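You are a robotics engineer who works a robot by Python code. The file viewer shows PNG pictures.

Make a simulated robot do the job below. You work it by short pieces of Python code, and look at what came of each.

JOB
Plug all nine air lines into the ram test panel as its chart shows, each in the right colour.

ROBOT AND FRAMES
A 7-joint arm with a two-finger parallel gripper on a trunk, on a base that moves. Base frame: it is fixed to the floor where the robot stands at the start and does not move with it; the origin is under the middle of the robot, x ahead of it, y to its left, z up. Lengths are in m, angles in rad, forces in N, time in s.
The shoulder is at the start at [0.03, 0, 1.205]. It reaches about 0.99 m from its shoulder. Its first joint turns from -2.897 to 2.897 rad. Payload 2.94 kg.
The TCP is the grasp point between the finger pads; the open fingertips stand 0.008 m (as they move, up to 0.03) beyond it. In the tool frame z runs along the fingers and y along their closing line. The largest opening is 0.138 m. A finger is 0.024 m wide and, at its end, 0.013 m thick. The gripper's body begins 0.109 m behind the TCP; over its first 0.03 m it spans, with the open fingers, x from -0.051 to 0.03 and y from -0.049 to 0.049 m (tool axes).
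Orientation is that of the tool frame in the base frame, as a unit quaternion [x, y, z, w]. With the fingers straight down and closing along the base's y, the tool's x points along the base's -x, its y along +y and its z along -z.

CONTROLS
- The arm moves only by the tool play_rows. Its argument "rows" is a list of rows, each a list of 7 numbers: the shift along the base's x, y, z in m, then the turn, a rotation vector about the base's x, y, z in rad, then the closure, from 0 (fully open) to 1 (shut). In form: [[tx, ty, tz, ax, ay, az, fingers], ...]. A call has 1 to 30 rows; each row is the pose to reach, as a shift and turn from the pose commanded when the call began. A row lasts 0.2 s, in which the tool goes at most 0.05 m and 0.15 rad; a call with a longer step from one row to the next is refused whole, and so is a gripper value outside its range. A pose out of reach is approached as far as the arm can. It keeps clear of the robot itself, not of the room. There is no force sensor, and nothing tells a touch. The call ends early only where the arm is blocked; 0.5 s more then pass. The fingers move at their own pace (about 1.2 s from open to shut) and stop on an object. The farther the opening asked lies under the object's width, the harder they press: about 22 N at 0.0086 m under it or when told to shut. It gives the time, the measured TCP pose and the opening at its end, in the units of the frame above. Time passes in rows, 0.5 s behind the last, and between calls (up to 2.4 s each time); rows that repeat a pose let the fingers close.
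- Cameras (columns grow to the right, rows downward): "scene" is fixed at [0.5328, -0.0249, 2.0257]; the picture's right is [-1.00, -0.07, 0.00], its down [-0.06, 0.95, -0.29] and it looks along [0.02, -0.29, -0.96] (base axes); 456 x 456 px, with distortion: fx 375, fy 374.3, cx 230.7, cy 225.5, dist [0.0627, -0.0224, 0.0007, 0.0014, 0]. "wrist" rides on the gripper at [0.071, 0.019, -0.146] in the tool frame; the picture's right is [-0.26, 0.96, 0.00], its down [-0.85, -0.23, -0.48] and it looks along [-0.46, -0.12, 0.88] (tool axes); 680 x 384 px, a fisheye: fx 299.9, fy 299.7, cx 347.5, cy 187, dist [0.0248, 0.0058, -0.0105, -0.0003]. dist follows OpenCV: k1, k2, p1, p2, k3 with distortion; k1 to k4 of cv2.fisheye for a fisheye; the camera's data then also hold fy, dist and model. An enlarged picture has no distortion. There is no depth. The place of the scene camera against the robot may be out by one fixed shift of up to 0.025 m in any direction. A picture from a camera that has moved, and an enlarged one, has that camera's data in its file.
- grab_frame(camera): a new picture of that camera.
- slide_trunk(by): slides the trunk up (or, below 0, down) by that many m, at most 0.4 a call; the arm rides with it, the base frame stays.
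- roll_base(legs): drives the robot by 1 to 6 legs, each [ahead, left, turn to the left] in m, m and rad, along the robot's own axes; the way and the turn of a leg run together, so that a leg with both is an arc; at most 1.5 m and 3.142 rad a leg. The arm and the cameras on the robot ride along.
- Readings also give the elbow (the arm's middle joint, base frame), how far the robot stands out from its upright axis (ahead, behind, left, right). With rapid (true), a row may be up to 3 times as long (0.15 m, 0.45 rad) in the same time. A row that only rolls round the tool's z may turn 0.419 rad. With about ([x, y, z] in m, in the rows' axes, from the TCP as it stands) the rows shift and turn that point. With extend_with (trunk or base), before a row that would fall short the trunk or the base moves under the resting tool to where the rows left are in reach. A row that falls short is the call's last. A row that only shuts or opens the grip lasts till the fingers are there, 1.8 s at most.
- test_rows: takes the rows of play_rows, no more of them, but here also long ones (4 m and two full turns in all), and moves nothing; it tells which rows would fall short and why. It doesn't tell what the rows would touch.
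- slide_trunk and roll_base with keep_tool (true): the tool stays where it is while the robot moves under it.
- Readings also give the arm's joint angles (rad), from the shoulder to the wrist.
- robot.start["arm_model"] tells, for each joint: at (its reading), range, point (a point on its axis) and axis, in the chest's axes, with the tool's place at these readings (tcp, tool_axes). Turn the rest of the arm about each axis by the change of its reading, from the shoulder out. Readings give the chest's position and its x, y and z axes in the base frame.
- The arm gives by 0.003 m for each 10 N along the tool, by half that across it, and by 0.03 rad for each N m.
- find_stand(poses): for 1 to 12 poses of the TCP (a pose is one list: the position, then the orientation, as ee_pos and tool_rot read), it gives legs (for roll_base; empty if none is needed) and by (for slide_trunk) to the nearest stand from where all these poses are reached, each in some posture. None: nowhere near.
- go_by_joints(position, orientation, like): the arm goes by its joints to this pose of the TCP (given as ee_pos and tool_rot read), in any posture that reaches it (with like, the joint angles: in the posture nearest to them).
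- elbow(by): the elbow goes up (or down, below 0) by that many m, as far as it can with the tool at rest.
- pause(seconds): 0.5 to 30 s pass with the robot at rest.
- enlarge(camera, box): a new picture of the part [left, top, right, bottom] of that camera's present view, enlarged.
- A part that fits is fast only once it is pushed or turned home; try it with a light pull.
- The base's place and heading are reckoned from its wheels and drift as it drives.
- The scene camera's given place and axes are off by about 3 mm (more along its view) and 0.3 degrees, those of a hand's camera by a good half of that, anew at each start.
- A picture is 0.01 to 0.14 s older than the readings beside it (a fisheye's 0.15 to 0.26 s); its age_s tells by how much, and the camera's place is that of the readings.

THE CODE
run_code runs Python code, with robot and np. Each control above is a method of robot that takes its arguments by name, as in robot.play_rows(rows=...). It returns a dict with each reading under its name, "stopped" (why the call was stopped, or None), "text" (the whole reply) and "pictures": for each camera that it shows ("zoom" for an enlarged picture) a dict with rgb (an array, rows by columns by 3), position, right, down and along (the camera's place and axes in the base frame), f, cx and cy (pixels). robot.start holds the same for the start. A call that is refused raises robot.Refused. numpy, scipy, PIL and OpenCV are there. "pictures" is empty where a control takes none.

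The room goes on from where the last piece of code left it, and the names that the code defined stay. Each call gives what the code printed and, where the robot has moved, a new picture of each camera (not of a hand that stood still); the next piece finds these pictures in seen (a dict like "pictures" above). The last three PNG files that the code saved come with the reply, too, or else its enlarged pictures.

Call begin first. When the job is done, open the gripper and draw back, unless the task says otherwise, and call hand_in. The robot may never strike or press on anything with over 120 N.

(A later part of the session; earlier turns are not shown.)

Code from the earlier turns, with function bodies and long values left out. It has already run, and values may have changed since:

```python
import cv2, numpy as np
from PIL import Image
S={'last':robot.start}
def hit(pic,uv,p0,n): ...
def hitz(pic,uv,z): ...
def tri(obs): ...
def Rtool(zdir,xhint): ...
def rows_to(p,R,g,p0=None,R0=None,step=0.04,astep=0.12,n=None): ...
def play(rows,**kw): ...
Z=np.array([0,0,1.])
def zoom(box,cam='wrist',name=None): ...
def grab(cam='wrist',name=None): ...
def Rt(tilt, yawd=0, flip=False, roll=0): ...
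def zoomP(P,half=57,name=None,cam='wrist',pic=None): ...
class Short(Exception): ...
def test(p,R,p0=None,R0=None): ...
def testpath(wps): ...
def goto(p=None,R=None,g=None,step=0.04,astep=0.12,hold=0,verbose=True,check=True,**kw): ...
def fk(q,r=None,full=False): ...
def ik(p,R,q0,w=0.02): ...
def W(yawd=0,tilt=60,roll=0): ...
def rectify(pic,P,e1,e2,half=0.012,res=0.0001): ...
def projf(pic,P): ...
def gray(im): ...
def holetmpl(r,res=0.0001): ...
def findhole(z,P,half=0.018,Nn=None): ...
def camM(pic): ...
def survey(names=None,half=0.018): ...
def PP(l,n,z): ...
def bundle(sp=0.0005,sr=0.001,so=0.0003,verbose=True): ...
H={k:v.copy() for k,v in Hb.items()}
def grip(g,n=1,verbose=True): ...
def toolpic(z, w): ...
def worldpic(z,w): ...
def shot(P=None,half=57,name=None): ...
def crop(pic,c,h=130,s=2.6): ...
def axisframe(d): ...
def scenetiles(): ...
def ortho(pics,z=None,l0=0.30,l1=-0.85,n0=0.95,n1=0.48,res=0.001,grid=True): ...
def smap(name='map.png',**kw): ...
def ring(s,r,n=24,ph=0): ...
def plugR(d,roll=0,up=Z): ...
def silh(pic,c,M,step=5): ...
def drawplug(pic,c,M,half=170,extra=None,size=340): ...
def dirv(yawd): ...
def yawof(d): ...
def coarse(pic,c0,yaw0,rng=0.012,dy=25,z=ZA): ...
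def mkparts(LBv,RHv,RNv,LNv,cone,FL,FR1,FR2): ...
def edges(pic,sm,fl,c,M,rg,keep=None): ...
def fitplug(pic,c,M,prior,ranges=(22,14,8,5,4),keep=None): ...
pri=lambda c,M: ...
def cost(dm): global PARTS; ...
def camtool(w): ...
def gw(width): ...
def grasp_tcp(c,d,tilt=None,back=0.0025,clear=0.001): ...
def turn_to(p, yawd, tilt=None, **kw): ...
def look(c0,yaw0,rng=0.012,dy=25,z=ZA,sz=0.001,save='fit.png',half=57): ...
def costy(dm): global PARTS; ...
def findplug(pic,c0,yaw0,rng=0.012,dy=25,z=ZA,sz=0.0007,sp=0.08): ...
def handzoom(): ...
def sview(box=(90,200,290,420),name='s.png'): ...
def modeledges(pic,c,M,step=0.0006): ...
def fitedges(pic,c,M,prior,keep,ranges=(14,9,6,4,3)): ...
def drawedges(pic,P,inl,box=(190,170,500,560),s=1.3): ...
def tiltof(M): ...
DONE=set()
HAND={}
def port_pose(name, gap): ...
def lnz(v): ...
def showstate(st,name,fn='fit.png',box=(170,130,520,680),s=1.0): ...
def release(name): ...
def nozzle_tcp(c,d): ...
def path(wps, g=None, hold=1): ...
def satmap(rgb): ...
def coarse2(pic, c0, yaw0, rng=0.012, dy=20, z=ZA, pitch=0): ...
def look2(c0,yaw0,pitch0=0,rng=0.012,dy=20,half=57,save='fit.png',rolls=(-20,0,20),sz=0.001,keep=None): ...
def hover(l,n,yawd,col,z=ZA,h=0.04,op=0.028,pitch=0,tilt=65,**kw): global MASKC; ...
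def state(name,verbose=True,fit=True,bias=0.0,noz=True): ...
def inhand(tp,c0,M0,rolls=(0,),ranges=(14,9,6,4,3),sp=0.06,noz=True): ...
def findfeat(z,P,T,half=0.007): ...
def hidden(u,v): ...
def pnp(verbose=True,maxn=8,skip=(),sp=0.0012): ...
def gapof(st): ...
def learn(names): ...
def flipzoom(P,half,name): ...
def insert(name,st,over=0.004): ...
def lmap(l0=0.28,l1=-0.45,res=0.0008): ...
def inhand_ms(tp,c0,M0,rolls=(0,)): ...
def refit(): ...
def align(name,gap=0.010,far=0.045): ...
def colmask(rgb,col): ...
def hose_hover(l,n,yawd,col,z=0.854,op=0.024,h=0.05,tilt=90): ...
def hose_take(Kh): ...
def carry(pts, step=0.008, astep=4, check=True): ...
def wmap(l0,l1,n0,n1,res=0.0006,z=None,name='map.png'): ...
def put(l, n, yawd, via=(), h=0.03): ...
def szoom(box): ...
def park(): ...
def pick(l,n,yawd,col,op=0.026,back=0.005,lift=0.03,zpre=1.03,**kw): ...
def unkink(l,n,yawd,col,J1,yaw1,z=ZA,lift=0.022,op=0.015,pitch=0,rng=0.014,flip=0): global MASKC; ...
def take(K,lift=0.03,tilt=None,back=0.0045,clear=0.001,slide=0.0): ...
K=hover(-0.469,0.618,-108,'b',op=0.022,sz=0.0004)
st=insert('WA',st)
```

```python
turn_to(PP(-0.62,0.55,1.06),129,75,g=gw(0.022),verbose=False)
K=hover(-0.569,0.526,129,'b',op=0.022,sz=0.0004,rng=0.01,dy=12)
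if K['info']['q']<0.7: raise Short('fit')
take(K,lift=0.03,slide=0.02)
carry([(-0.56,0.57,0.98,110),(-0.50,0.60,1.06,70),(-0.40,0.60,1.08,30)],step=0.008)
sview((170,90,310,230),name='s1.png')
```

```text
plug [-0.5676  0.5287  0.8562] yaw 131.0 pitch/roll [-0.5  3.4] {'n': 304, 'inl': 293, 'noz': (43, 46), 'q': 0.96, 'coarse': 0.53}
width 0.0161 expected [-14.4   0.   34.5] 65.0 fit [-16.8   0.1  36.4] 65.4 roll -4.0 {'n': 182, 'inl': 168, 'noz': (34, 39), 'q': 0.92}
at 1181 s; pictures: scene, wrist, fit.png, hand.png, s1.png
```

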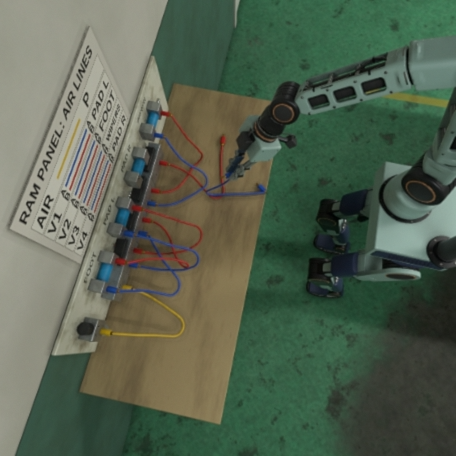

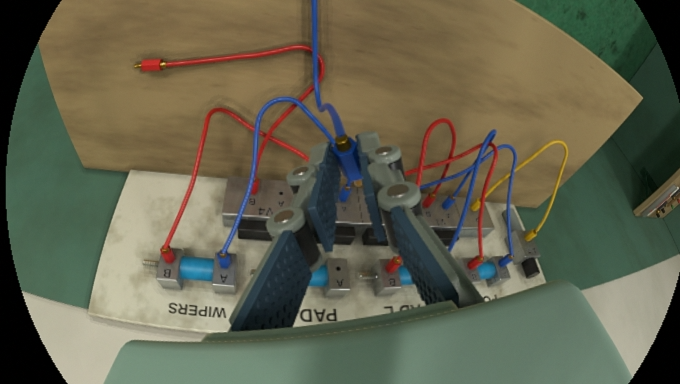

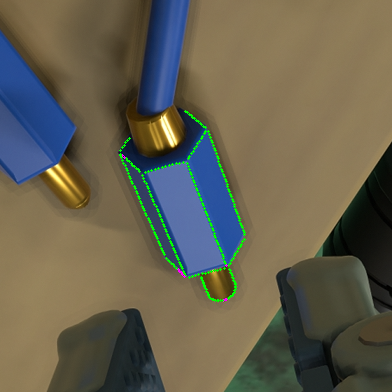

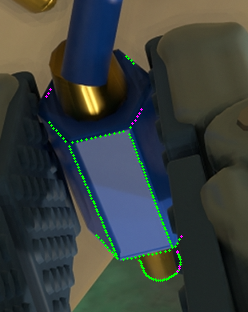

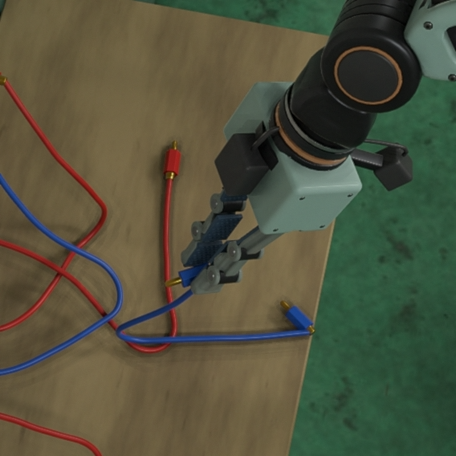

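```python
import inspect
print(S)
print(HAND)
r=robot.grab_frame(camera='scene')
from PIL import Image
Image.fromarray(r['pictures']['scene']['rgb']).resize((912,912)).save('s.png')
r=robot.grab_frame(camera='wrist')
Image.fromarray(r['pictures']['wrist']['rgb']).save('w.png')
```

```text
{'last': {'stopped': None, 'text': "time_s: 1181.3\nee_pos: [0.5385, -0.4803, 1.0814]\ntool_rot: [-0.189, 0.959, 0.042, 0.209]\ngripper_width: 0.0161\njoint angles: [0.527, 0.164, 0.548, 2.061, 0.241, 0.579, -0.714]\nelbow: [0.1327, -0.5001, 1.5059]\njoints allow a turn about the tool's z of: [3.84, -3.491]\ntrunk travel left (down, up): [-0.375, 0.078]\nrobot x, y, heading: [0.0215, -0.4535, -0.149]\nstands out: [0.544, 0.283, 0.283, 0.283]\nchest position: [0.023, -0.4543, 1.1558]\nchest axes: [[0.9888, -0.1489, -0.0001], [0.1489, 0.9888, 0.0001], [0.0001, -0.0001, 1.0]]", 'time_s': 1181.3, 'ee_pos': [0.5385, -0.4803, 1.0814], 'tool_rot': [-0.189, 0.959, 0.042, 0.209], 'gripper_width': 0.0161, 'joint angles': [0.527, 0.164, 0.548, 2.061, 0.241, 0.579, -0.714], 'elbow': [0.1327, -0.5001, 1.5059], "joints allow a turn about the tool's z of": [3.84, -3.491], 'trunk travel left (down, up)': [-0.375, 0.078], 'robot x, y, heading': [0.0215, -0.4535, -0.149], 'stands out': [0.544, 0.283, 0.283, 0.283], 'chest position': [0.023, -0.4543, 1.1558], 'chest axes': [[0.9888, -0.1489, -0.0001], [0.1489, 0.9888, 0.0001], [0.0001, -0.0001, 1.0]], 'pictures': {}}, 'g': 1.0, 'cp': array([ 0.5388, -0.4792,  1.08  ]), 'cR': Rotation.from_matrix(array([[-0.8432, -0.3753,  0.3849],
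                            [-0.3414,  0.9269,  0.1558],
                            [-0.4152,  0.    , -0.9097]])), 'yaw': 30.0, 'tilt': 65.4679089636035, 'pnp': (8, 0.9), 'pnpx': array([-0.0002,  0.    ,  0.0007,  0.0002,  0.0007, -0.0016])}
{'c': array([-0.0168,  0.0001,  0.0364]), 'M': array([[-0.9089, -0.0105, -0.4169],
       [ 0.0205,  0.9973, -0.0698],
       [ 0.4165, -0.072 , -0.9063]])}
at 1181 s; pictures: s.png, w.png
```

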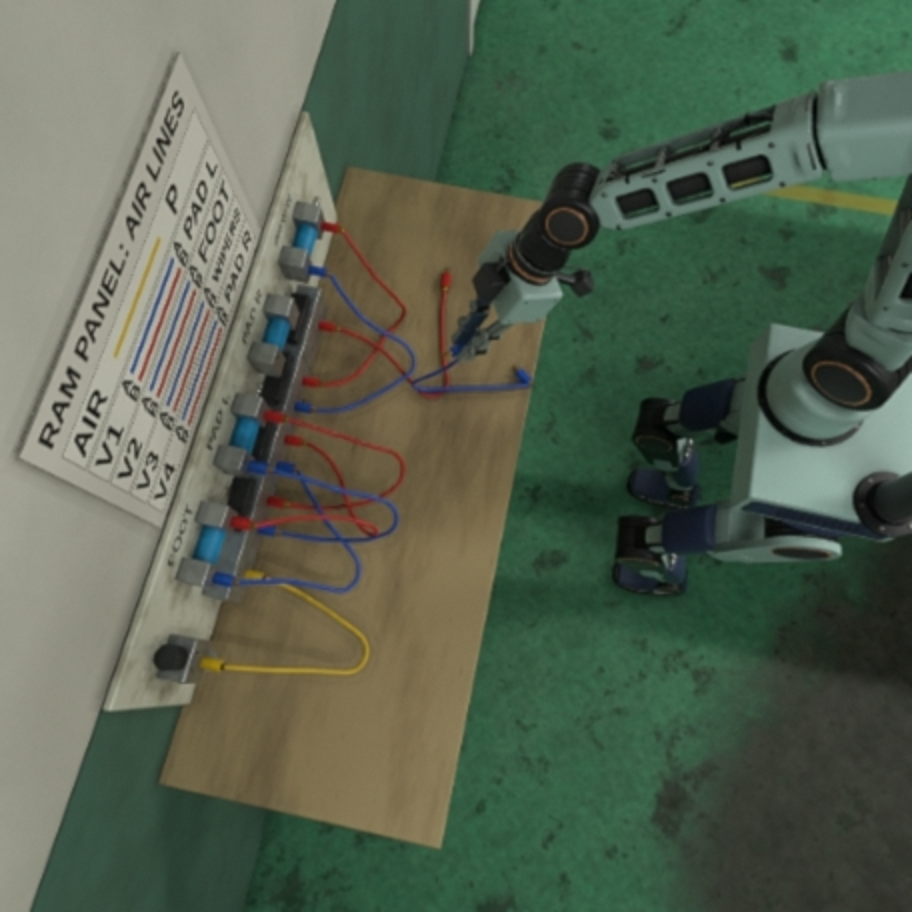

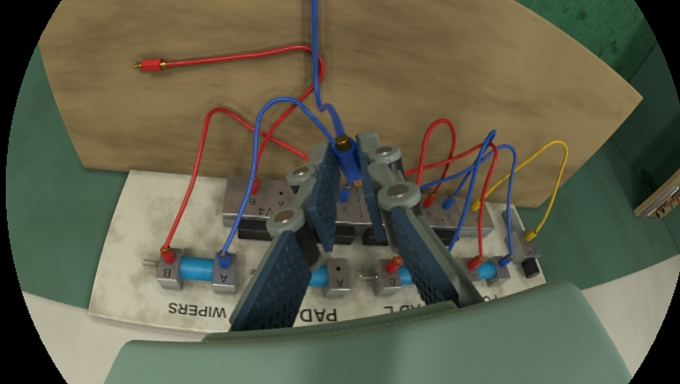

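```python
zs=sview((140,110,290,260),'s.png')
zw=zoom([200,0,440,200],'wrist'); Image.fromarray(zw['rgb']).save('w.png')
print(zs['rgb'].shape, zw['rgb'].shape)
print({k:lnz(v).round(4) for k,v in H.items()})
```

```text
(456, 456, 3) (680, 680, 3)
{'AIR': array([0.0843, 0.8608, 0.9716]), 'FA': array([-0.0227,  0.8608,  1.0248]), 'FB': array([-0.0986,  0.8608,  1.0248]), 'LA': array([-0.1775,  0.8608,  1.0249]), 'LB': array([-0.2534,  0.8608,  1.025 ]), 'P': array([-0.0428,  0.8608,  0.9018]), 'V1A': array([-0.1137,  0.8608,  0.9019]), 'V1B': array([-0.1577,  0.8608,  0.9019]), 'V2A': array([-0.2137,  0.8608,  0.902 ]), 'V2B': array([-0.2576,  0.8608,  0.9021]), 'V3A': array([-0.3136,  0.8608,  0.9022]), 'V3B': array([-0.3575,  0.8608,  0.9022]), 'V4A': array([-0.4135,  0.8608,  0.9023]), 'V4B': array([-0.4575,  0.8608,  0.9024]), 'RA': array([-0.3324,  0.8608,  1.0251]), 'RB': array([-0.4084,  0.8608,  1.0252]), 'WA': array([-0.4873,  0.8608,  1.0255]), 'WB': array([-0.5633,  0.8608,  1.0255])}
at 1181 s; pictures: s.png, w.png
```

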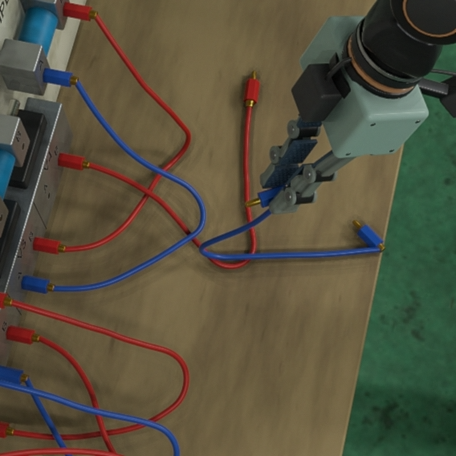

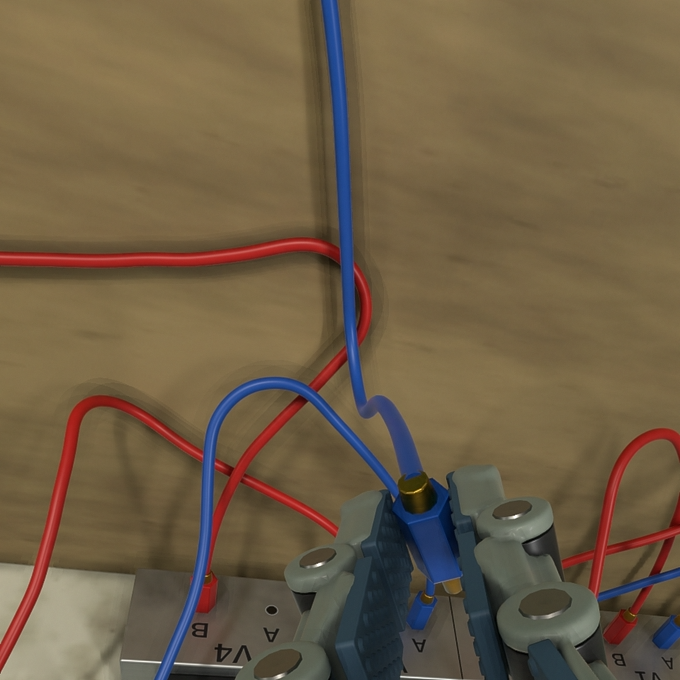

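```python
for nm,a,b in [('bend',(202,248),(368,408)),('apex',(203,215),(290,385)),('R4bend',(232,266),(365,290))]:
    P,res=tri([(zs,a),(zw,b)]); print(nm,lnz(P).round(3),res.round(4))
carry([(-0.39,0.60,1.15,30),(-0.33,0.585,1.17,30),(-0.22,0.575,1.15,30)],step=0.008)
zs=sview((140,130,300,290),'s.png')
w=shot(); Image.fromarray(w['rgb']).save('w.png')
```

```text
bend [-0.385  0.7    0.888] [0.0043 0.0043]
apex [-0.426  0.708  0.872] [0.0074 0.0074]
R4bend [-0.391  0.669  0.832] [0.0062 0.0062]
at 1189 s; pictures: scene, wrist, s.png, w.png
```

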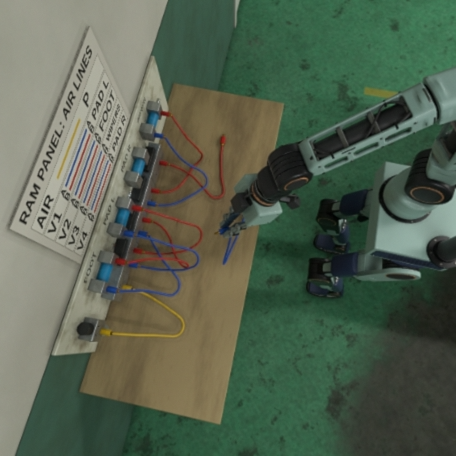

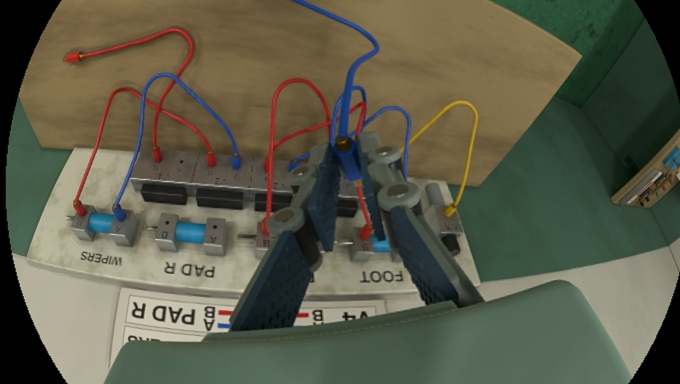

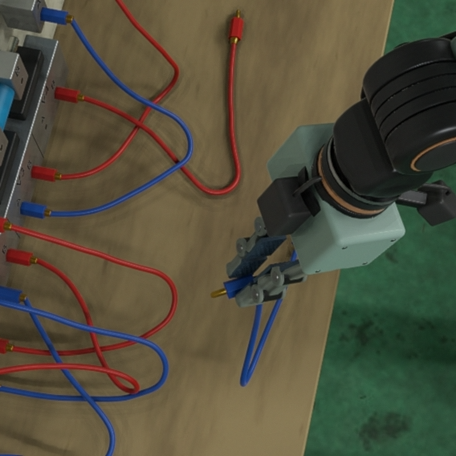

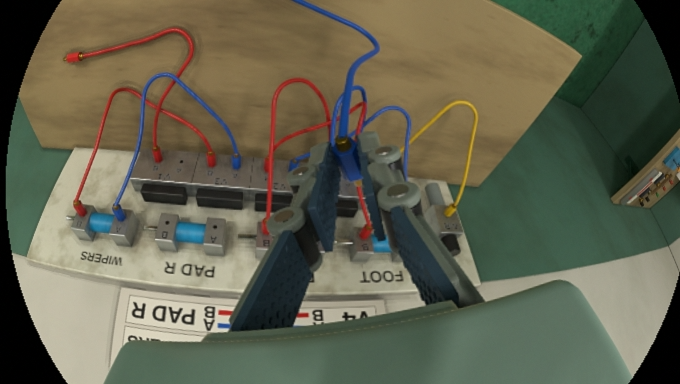

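```python
carry([(-0.21,0.59,1.05,20),(-0.25,0.62,0.99,0),(-0.33,0.665,0.99,0)],step=0.008)
zs=sview((140,130,300,290),'s.png')
```

```text
at 1198 s; pictures: scene, wrist, s.png
```

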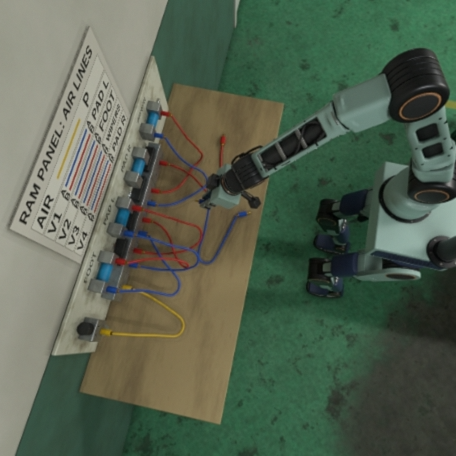

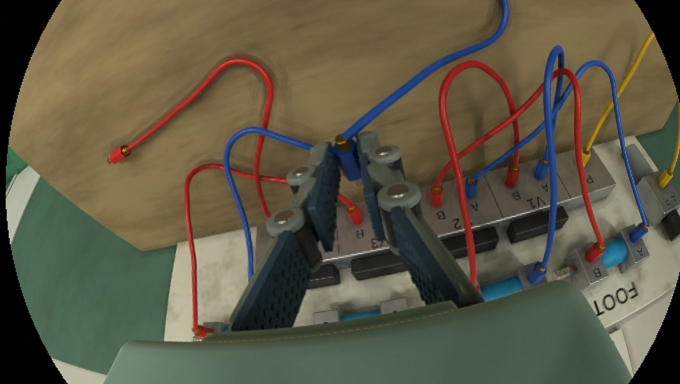

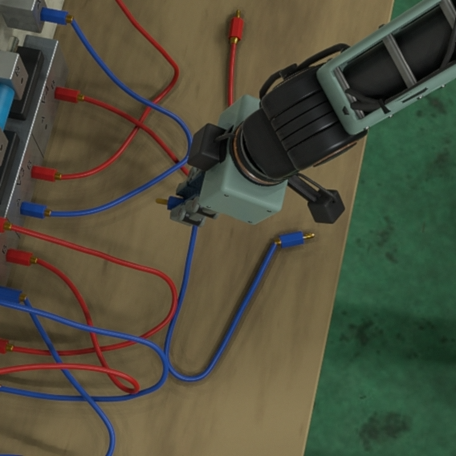

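```python
carry([(-0.37,0.71,0.99,0),(-0.405,0.76,0.985,0)],step=0.007)
zs=sview((140,130,300,290),'s.png')
```

```text
at 1202 s; pictures: scene, wrist, s.png
```

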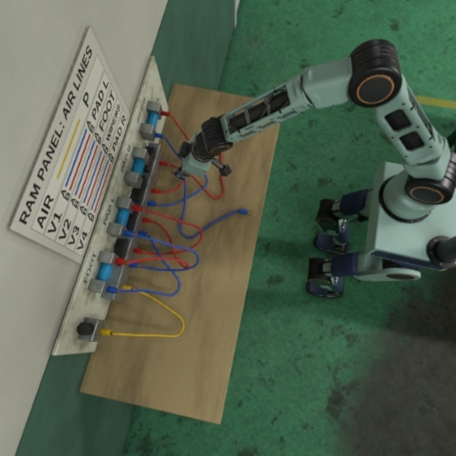

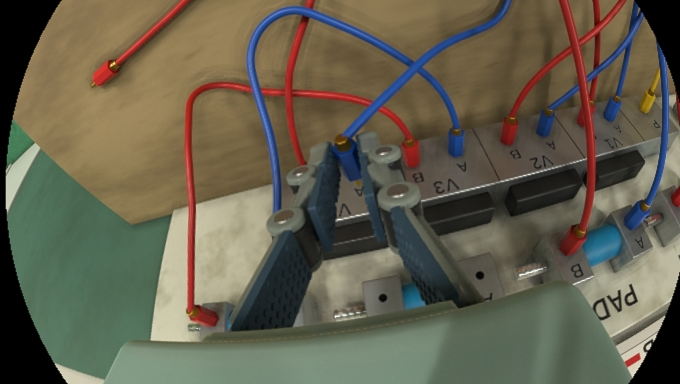

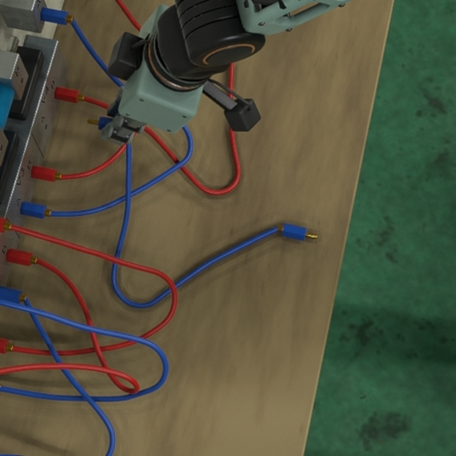

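```python
carry([(-0.4135,0.775,0.96,0)],step=0.006)
st=align('V4A',far=0.032)
zs=sview((140,130,300,290),'s.png')
```

```text
V4A: face [ -0.7 -24.5   1.5] tip [ -0.7 -10.5   1.6] y/p -0.1 0.4 hand [-15.1   0.2  33.4] 65.3 q 0.84 (31, 40) lag [ 1.1  0.7 -1.2] (4, 0.8)
at 1206 s; pictures: scene, wrist, fit.png, s.png
```

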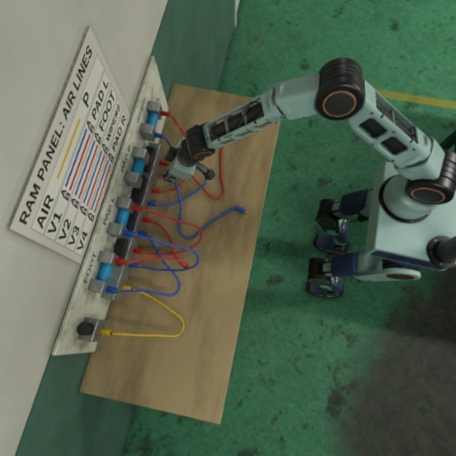

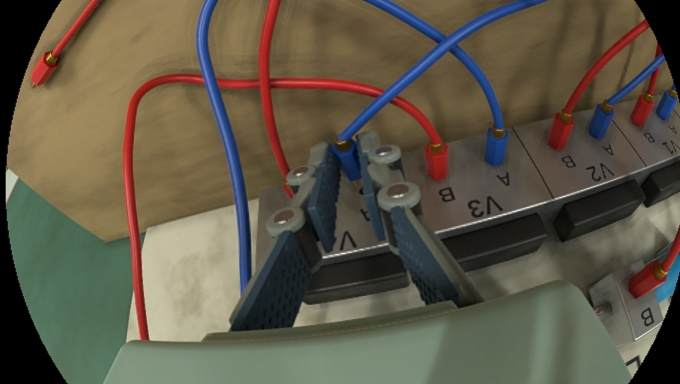

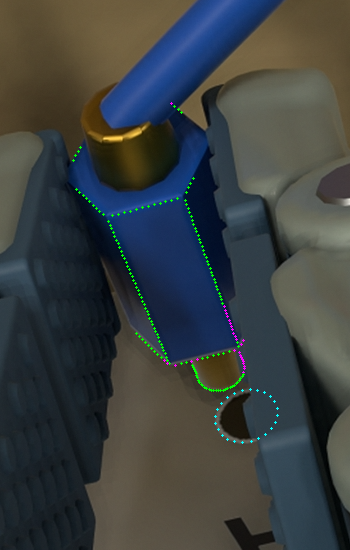

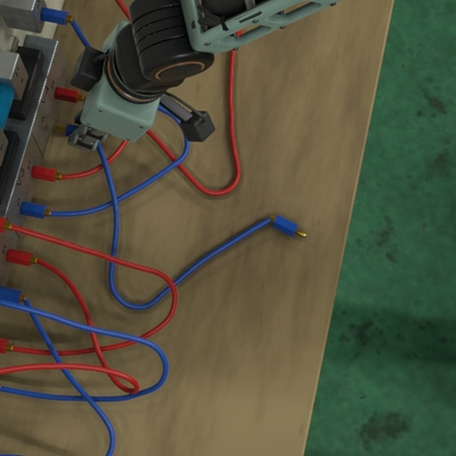

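```python
st=insert('V4A',st); release('V4A')
turn_to(PP(-0.41,0.74,1.06),0,70,verbose=False)
turn_to(PP(-0.40,0.62,1.05),0,88,g=0,hold=2,verbose=False)
w=wmap(-0.15,-0.70,0.88,0.46)
```

```text
V4A: face [ -0.4 -16.5  -0.3] tip [-0.4 -2.5 -0.2] y/p -0.2 0.3 hand [-15.1   0.3  33.4] 65.4 q 0.84 (30, 40) lag [ 1.2  0.6 -0.4] (4, 1.1)
  V4A: face [ 0.1 -9.7 -0.1] tip [ 0.   4.3 -0.2] y/p -0.1 -0.3 hand [-14.9   0.3  33.3] 64.9 q 0.88 (0, 0) lag [ 1.1  1.5 -0.5] (4, 0.5)
  gaps [1.01 0.49 0.42] lag [ 0.8  6.3 -0.4] hand [-14.6  -0.1  33.3] (4, 0.9)
  pull: hand aim -1.8 mm, gap 0.60 mm
at 1219 s; pictures: scene, wrist, fit.png, map.png
```

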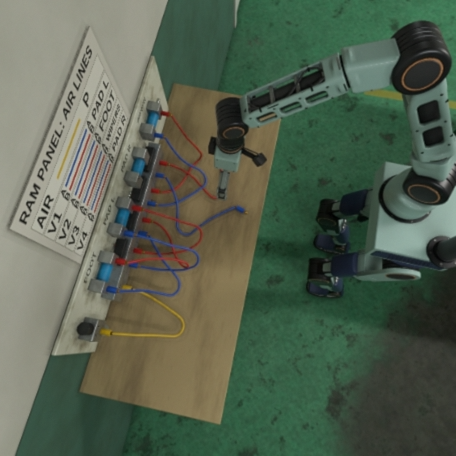

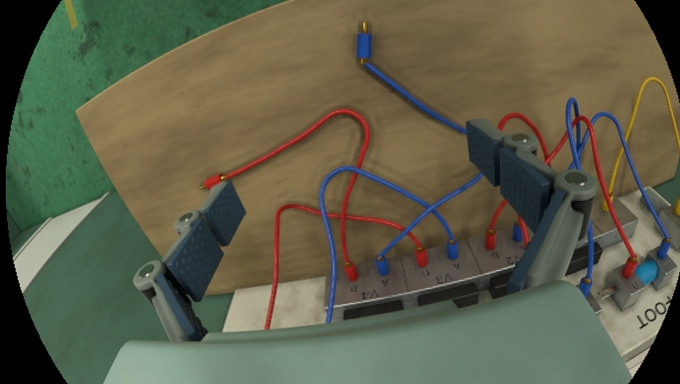

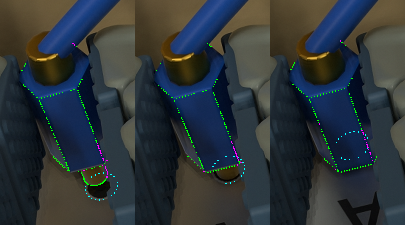

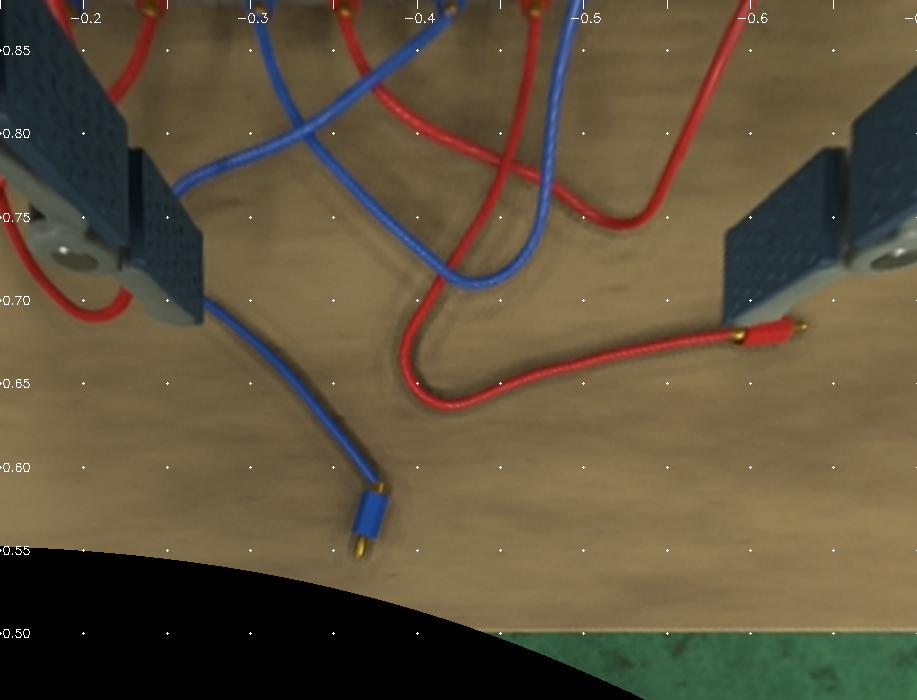

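```python
l1,n1=unkink(-0.369,0.559,-195,'b',(-0.392,0.592),-115,op=0.014,flip=180)
print(l1,n1)
turn_to(PP(-0.40,0.62,1.05),0,88,g=0,hold=2,verbose=False)
w=wmap(-0.15,-0.70,0.88,0.46)
```

```text
plug [-0.3654  0.5603  0.856 ] yaw 163.4 pitch/roll [-1.3 -1.9] {'n': 350, 'inl': 341, 'noz': (100, 102), 'q': 0.95, 'coarse': 0.76}
width 0.0058
-0.42027680295554354 0.5788143102336901
at 1236 s; pictures: scene, wrist, fit0.png, map.png
```

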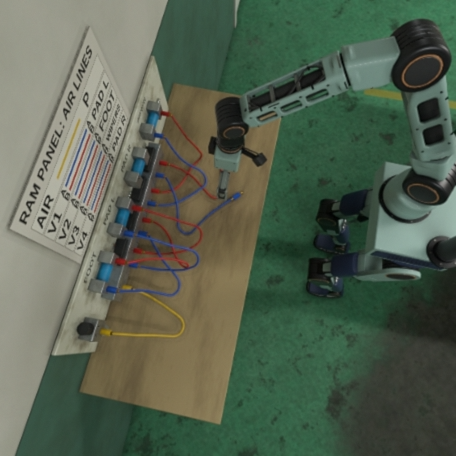

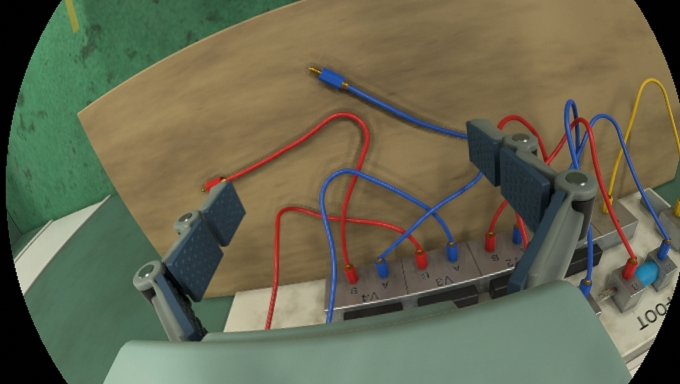

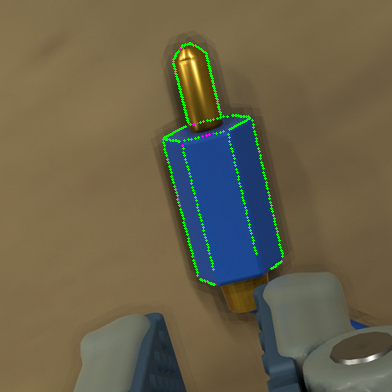

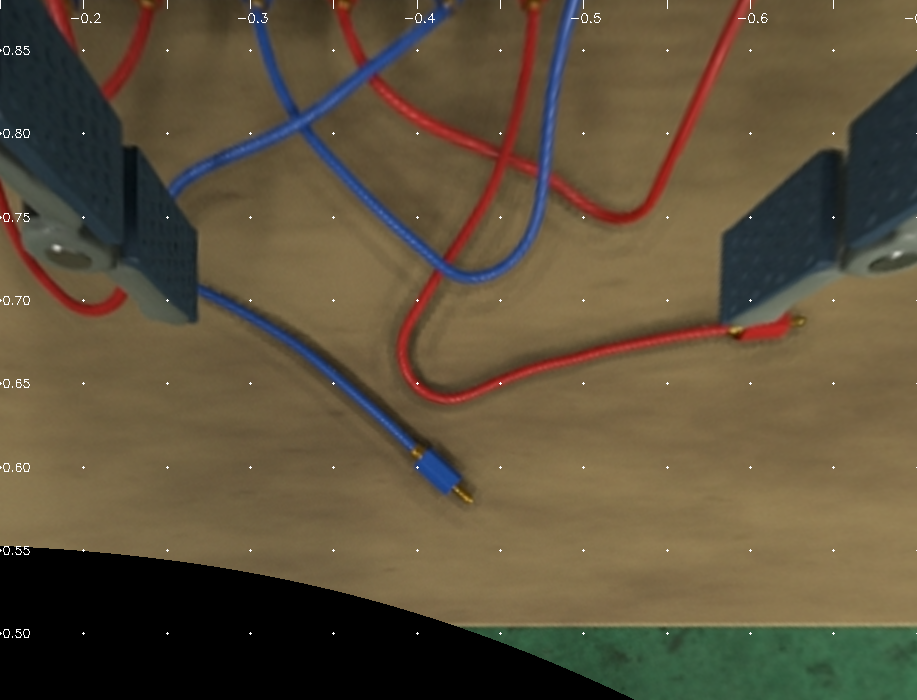

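```python
pick(-0.421,0.587,-133,'b',op=0.026)
zs=sview((140,130,300,290),'s.png')
```

```text
plug [-0.4213  0.5891  0.856 ] yaw -132.4 pitch/roll [-1.4  3.9] {'n': 302, 'inl': 282, 'noz': (38, 44), 'q': 0.93, 'coarse': 0.71}
width 0.0159 expected [-15.1   0.   34.3] 65.0 fit [-17.5  -0.   37.8] 66.4 roll -4.1 {'n': 180, 'inl': 160, 'noz': (31, 40), 'q': 0.88}
at 1247 s; pictures: scene, wrist, fit.png, hand.png, s.png
```

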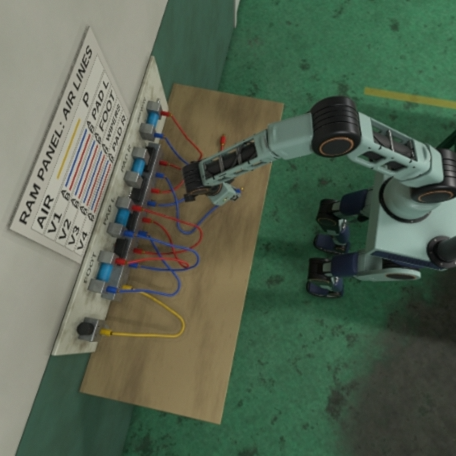

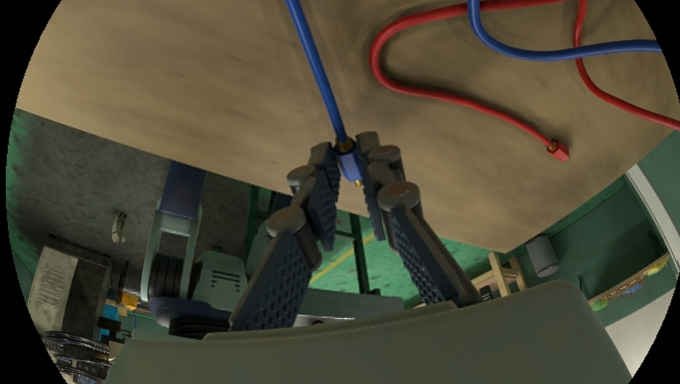

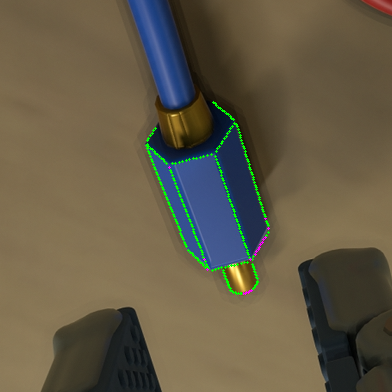

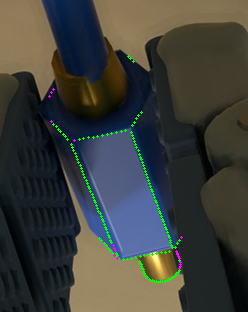

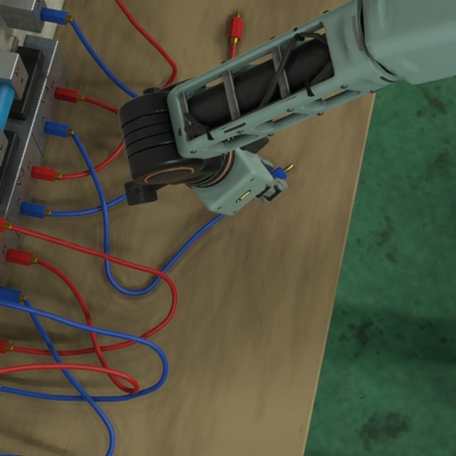

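```python
carry([(-0.46,0.56,0.94,-125),(-0.46,0.56,1.0,-85),(-0.41,0.63,1.06,-40)],step=0.007)
zs=sview((140,130,300,290),'s.png')
```

```text
at 1256 s; pictures: scene, wrist, s.png
```

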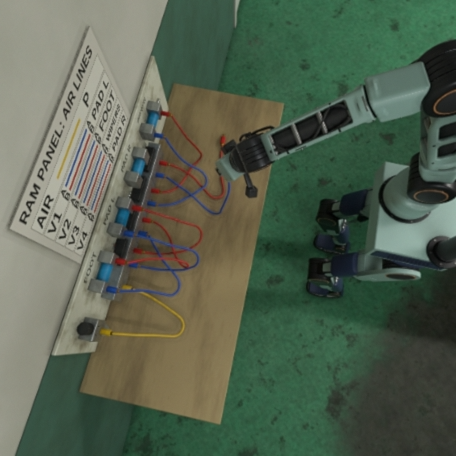

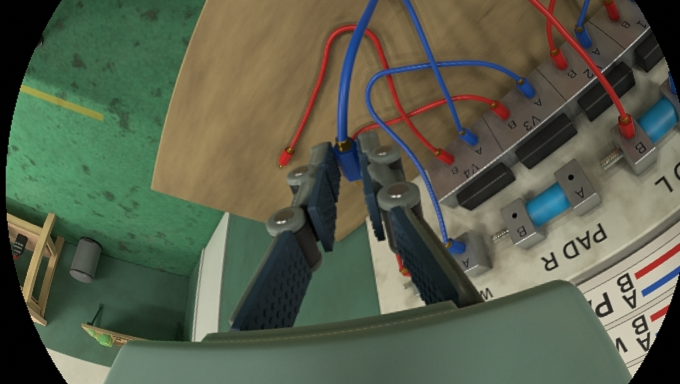

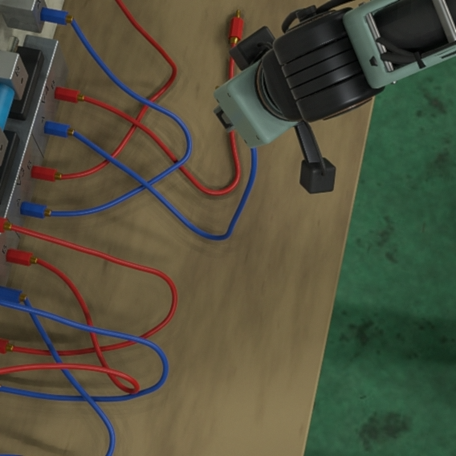

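```python
carry([(-0.36,0.70,1.06,-10),(-0.3324,0.77,1.057,0)],step=0.007)
st=align('RA')
```

```text
RA: face [  1.1 -22.3  -0.8] tip [ 1.1 -8.3 -0.8] y/p 0.2 0.3 hand [-15.7  -0.   34.1] 66.7 q 0.89 (40, 41) lag [ 1.2  0.6 -0. ] (8, 3.6)
at 1263 s; pictures: scene, wrist, fit.png
```

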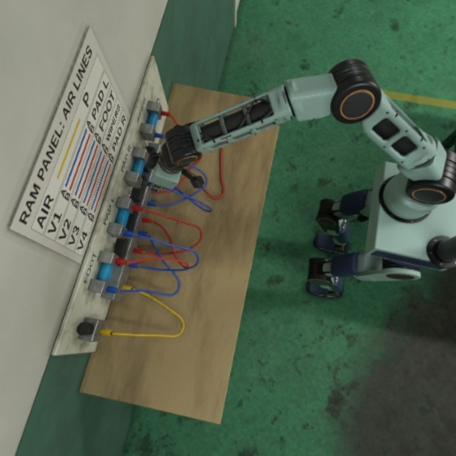

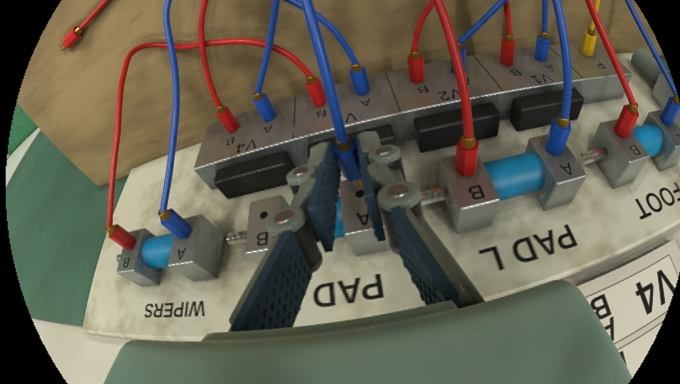

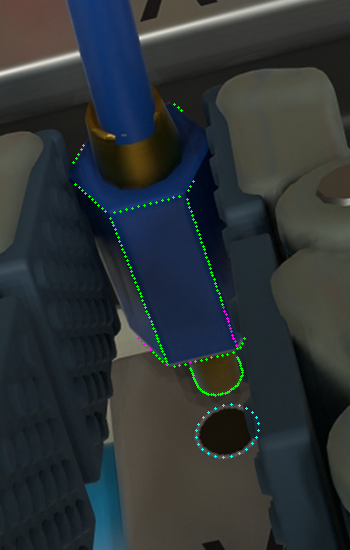

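```python
st=insert('RA',st); release('RA')
turn_to(PP(-0.40,0.70,1.12),0,75,verbose=False)
turn_to(PP(-0.52,0.62,1.05),0,88,g=0,hold=2,verbose=False)
w=wmap(-0.22,-0.77,0.88,0.46)
```

```text
RA: face [  0.7 -16.4   0. ] tip [ 0.8 -2.4  0.1] y/p 0.2 0.4 hand [-15.9  -0.   34.3] 66.8 q 0.92 (41, 41) lag [ 0.8  0.8 -0.5] (8, 4.1)
  RA: face [ -0.1 -10.3   0.2] tip [-0.   3.7  0.4] y/p 0.3 1.0 hand [-15.8  -0.   33.8] 67.4 q 0.89 (0, 0) lag [ 1.1  2.2 -0.3] (8, 1.9)
  gaps [0.44 0.42] lag [ 0.7  5.9 -0.8] hand [-15.6  -0.2  34.1] (8, 2.5)
  pull: hand aim -1.8 mm, gap -0.01 mm
at 1276 s; pictures: scene, wrist, fit.png, map.png
```

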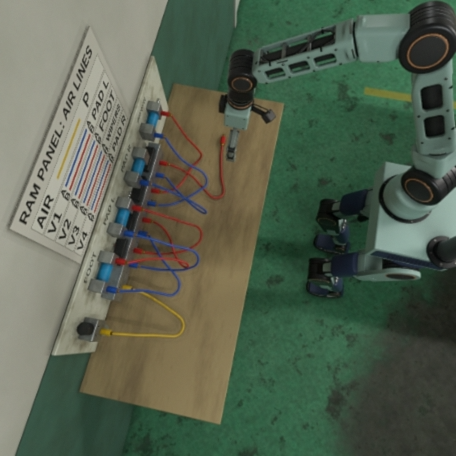

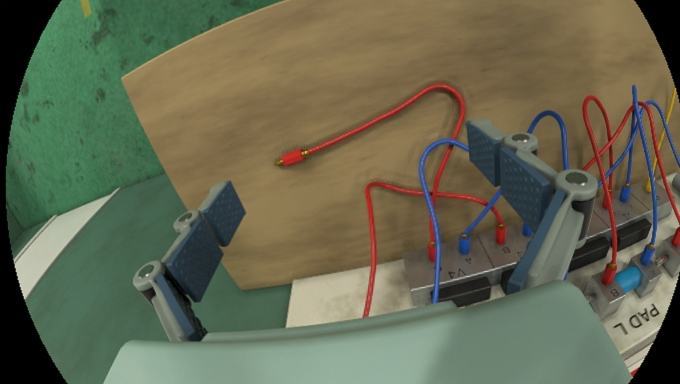

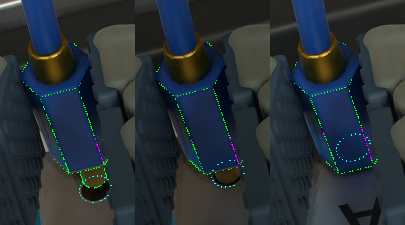

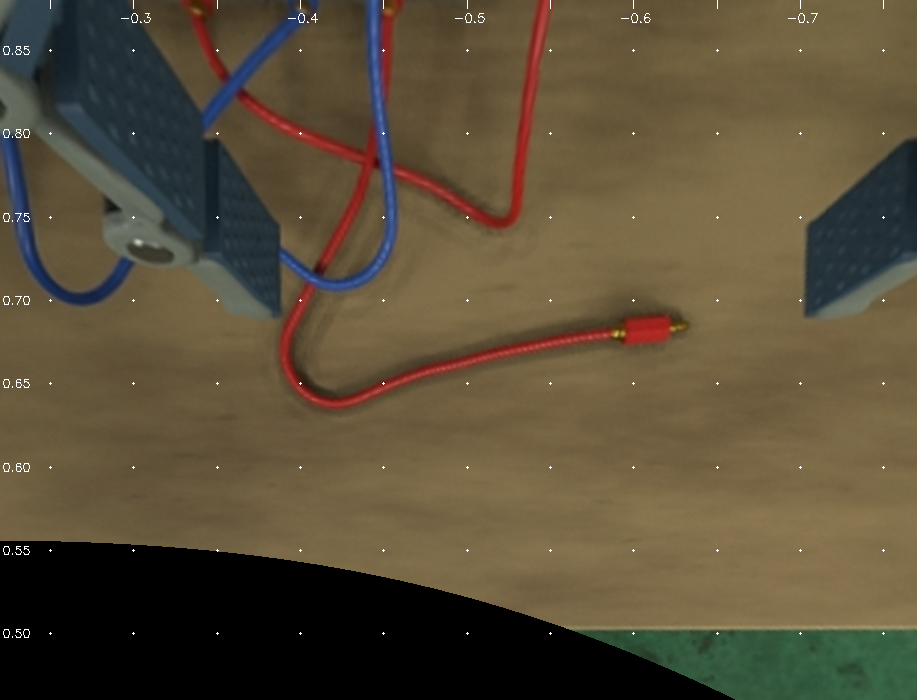

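```python
pick(-0.621,0.684,-83,'r',op=0.026)
carry([(-0.575,0.65,0.98,-70),(-0.50,0.63,1.05,-40),(-0.43,0.68,1.065,-10)],step=0.007)
zs=sview((130,100,290,260),'s.png')
```

```text
plug [-0.6191  0.6846  0.857 ] yaw -84.6 pitch/roll [-1.   3.7] {'n': 304, 'inl': 252, 'noz': (35, 45), 'q': 0.8, 'coarse': 0.84}
width 0.0159 expected [-15.    0.   34.5] 65.0 fit [-16.   -0.3  37.4] 65.5 roll -4.7 {'n': 181, 'inl': 173, 'noz': (38, 40), 'q': 0.95}
at 1295 s; pictures: scene, wrist, fit.png, hand.png, s.png
```

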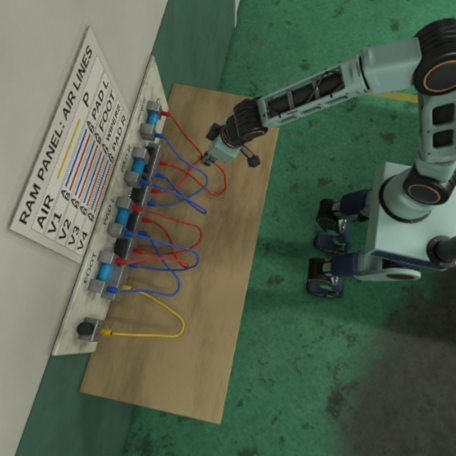

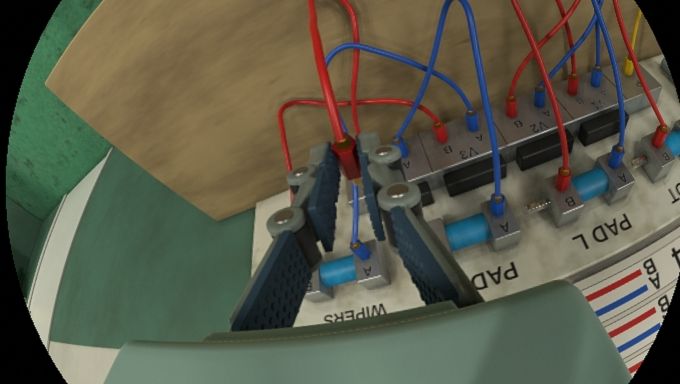

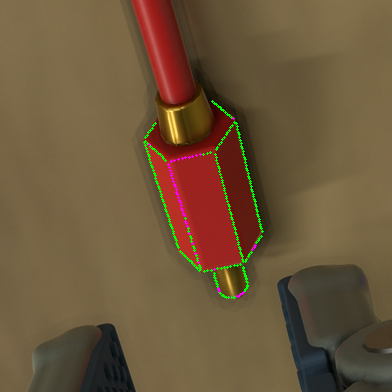

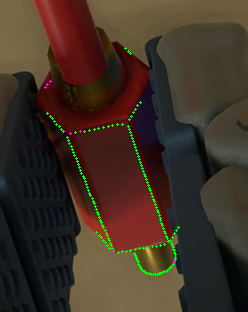

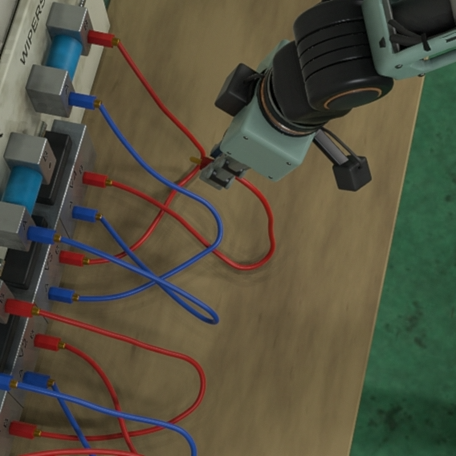

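```python
carry([(-0.4084,0.77,1.057,0)],step=0.007)
st=align('RB')
```

```text
RB: face [  0.9 -21.8  -0.4] tip [ 0.9 -7.8 -0.3] y/p -0.1 0.2 hand [-13.6  -0.   32.3] 65.6 q 0.89 (40, 40) lag [ 1.1 -0.1  0.3] (8, 2.6)
at 1300 s; pictures: scene, wrist, fit.png
```

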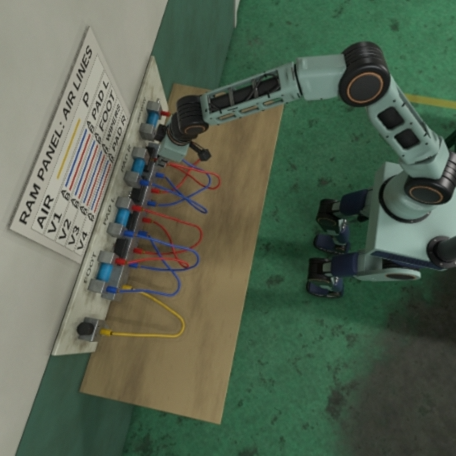

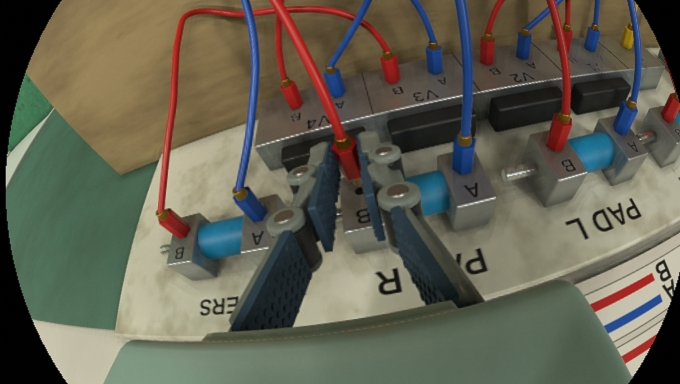

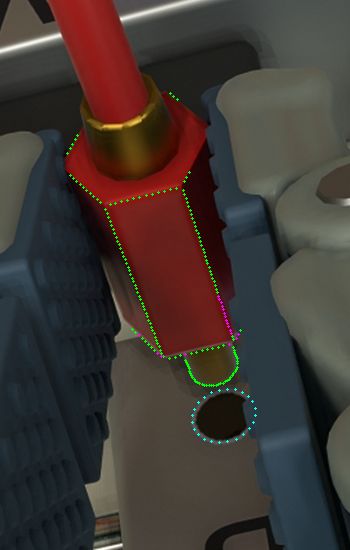

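```python
st=insert('RB',st); release('RB')
turn_to(PP(-0.42,0.68,1.14),0,75,verbose=False)
park()
zs=sview((70,90,250,350),'s.png')
print(sorted(DONE),len(DONE))
```

```text
RB: face [  0.3 -16.2   1.3] tip [ 0.3 -2.2  1.3] y/p -0.1 0.3 hand [-13.6  -0.1  32.4] 65.7 q 0.9 (40, 40) lag [ 1.1 -0.3 -1.2] (8, 2.6)
  RB: face [  0.1 -10.    0.3] tip [0.1 4.  0.5] y/p -0.0 0.9 hand [-13.7   0.   31.9] 66.5 q 0.87 (0, 0) lag [ 1.1  1.  -0.9] (8, 1.1)
  gaps [0.9 0.4] lag [ 1.1  5.1 -1.3] hand [-13.5  -0.2  32.4] (8, 1.4)
  pull: hand aim -1.8 mm, gap 0.61 mm
['AIR', 'FA', 'FB', 'LA', 'LB', 'P', 'RA', 'RB', 'V1A', 'V1B', 'V2A', 'V2B', 'V3A', 'V3B', 'V4A', 'V4B', 'WA', 'WB'] 18
at 1315 s; pictures: scene, wrist, fit.png, s.png
```

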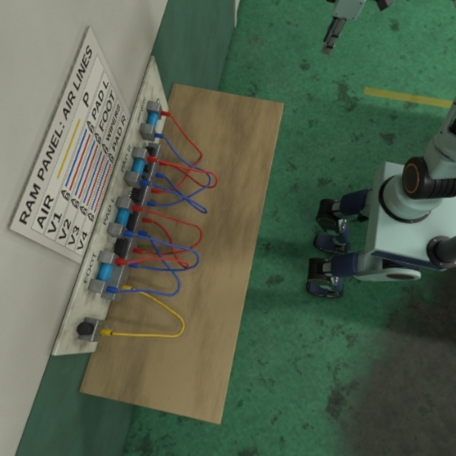

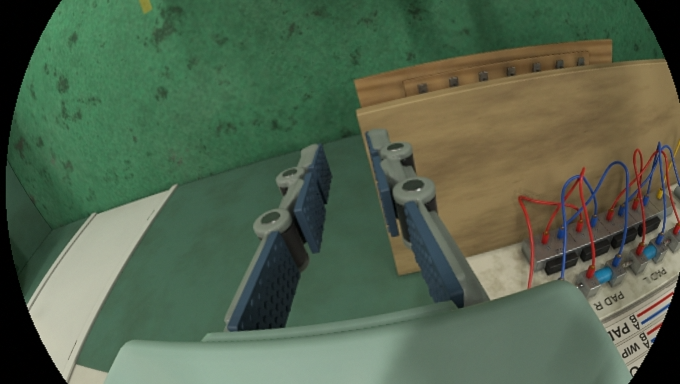

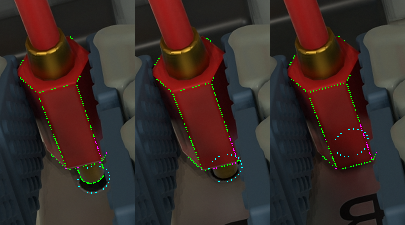

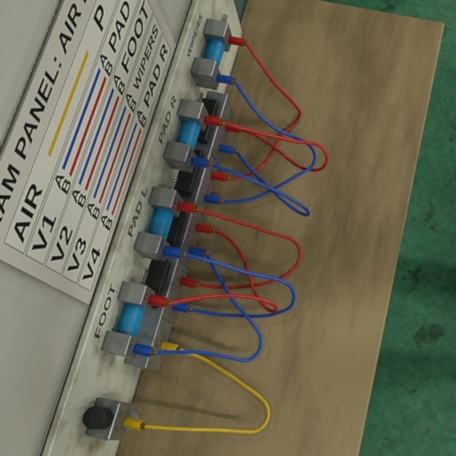

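```python
import cv2
z=zoom([0,20,250,270],'scene')
ims=[]
zz=zoom([0,90,150,240],'scene')
# rectify the chart on its plane by a homography from its four corners in the enlarged picture
Image.fromarray(z['rgb']).resize((912,912),Image.LANCZOS).rotate(-70,expand=True).save('chart.png')
turn_to(PP(-0.55,0.55,1.22),0,60,verbose=False)
turn_to(PP(-0.30,0.60,1.25),0,30,g=0,hold=2,verbose=False)
w=shot(); Image.fromarray(w['rgb'][::-1,::-1]).resize((1360,768),Image.LANCZOS).save('w.png')
```

```text
at 1320 s; pictures: scene, wrist, chart.png, w.png
```

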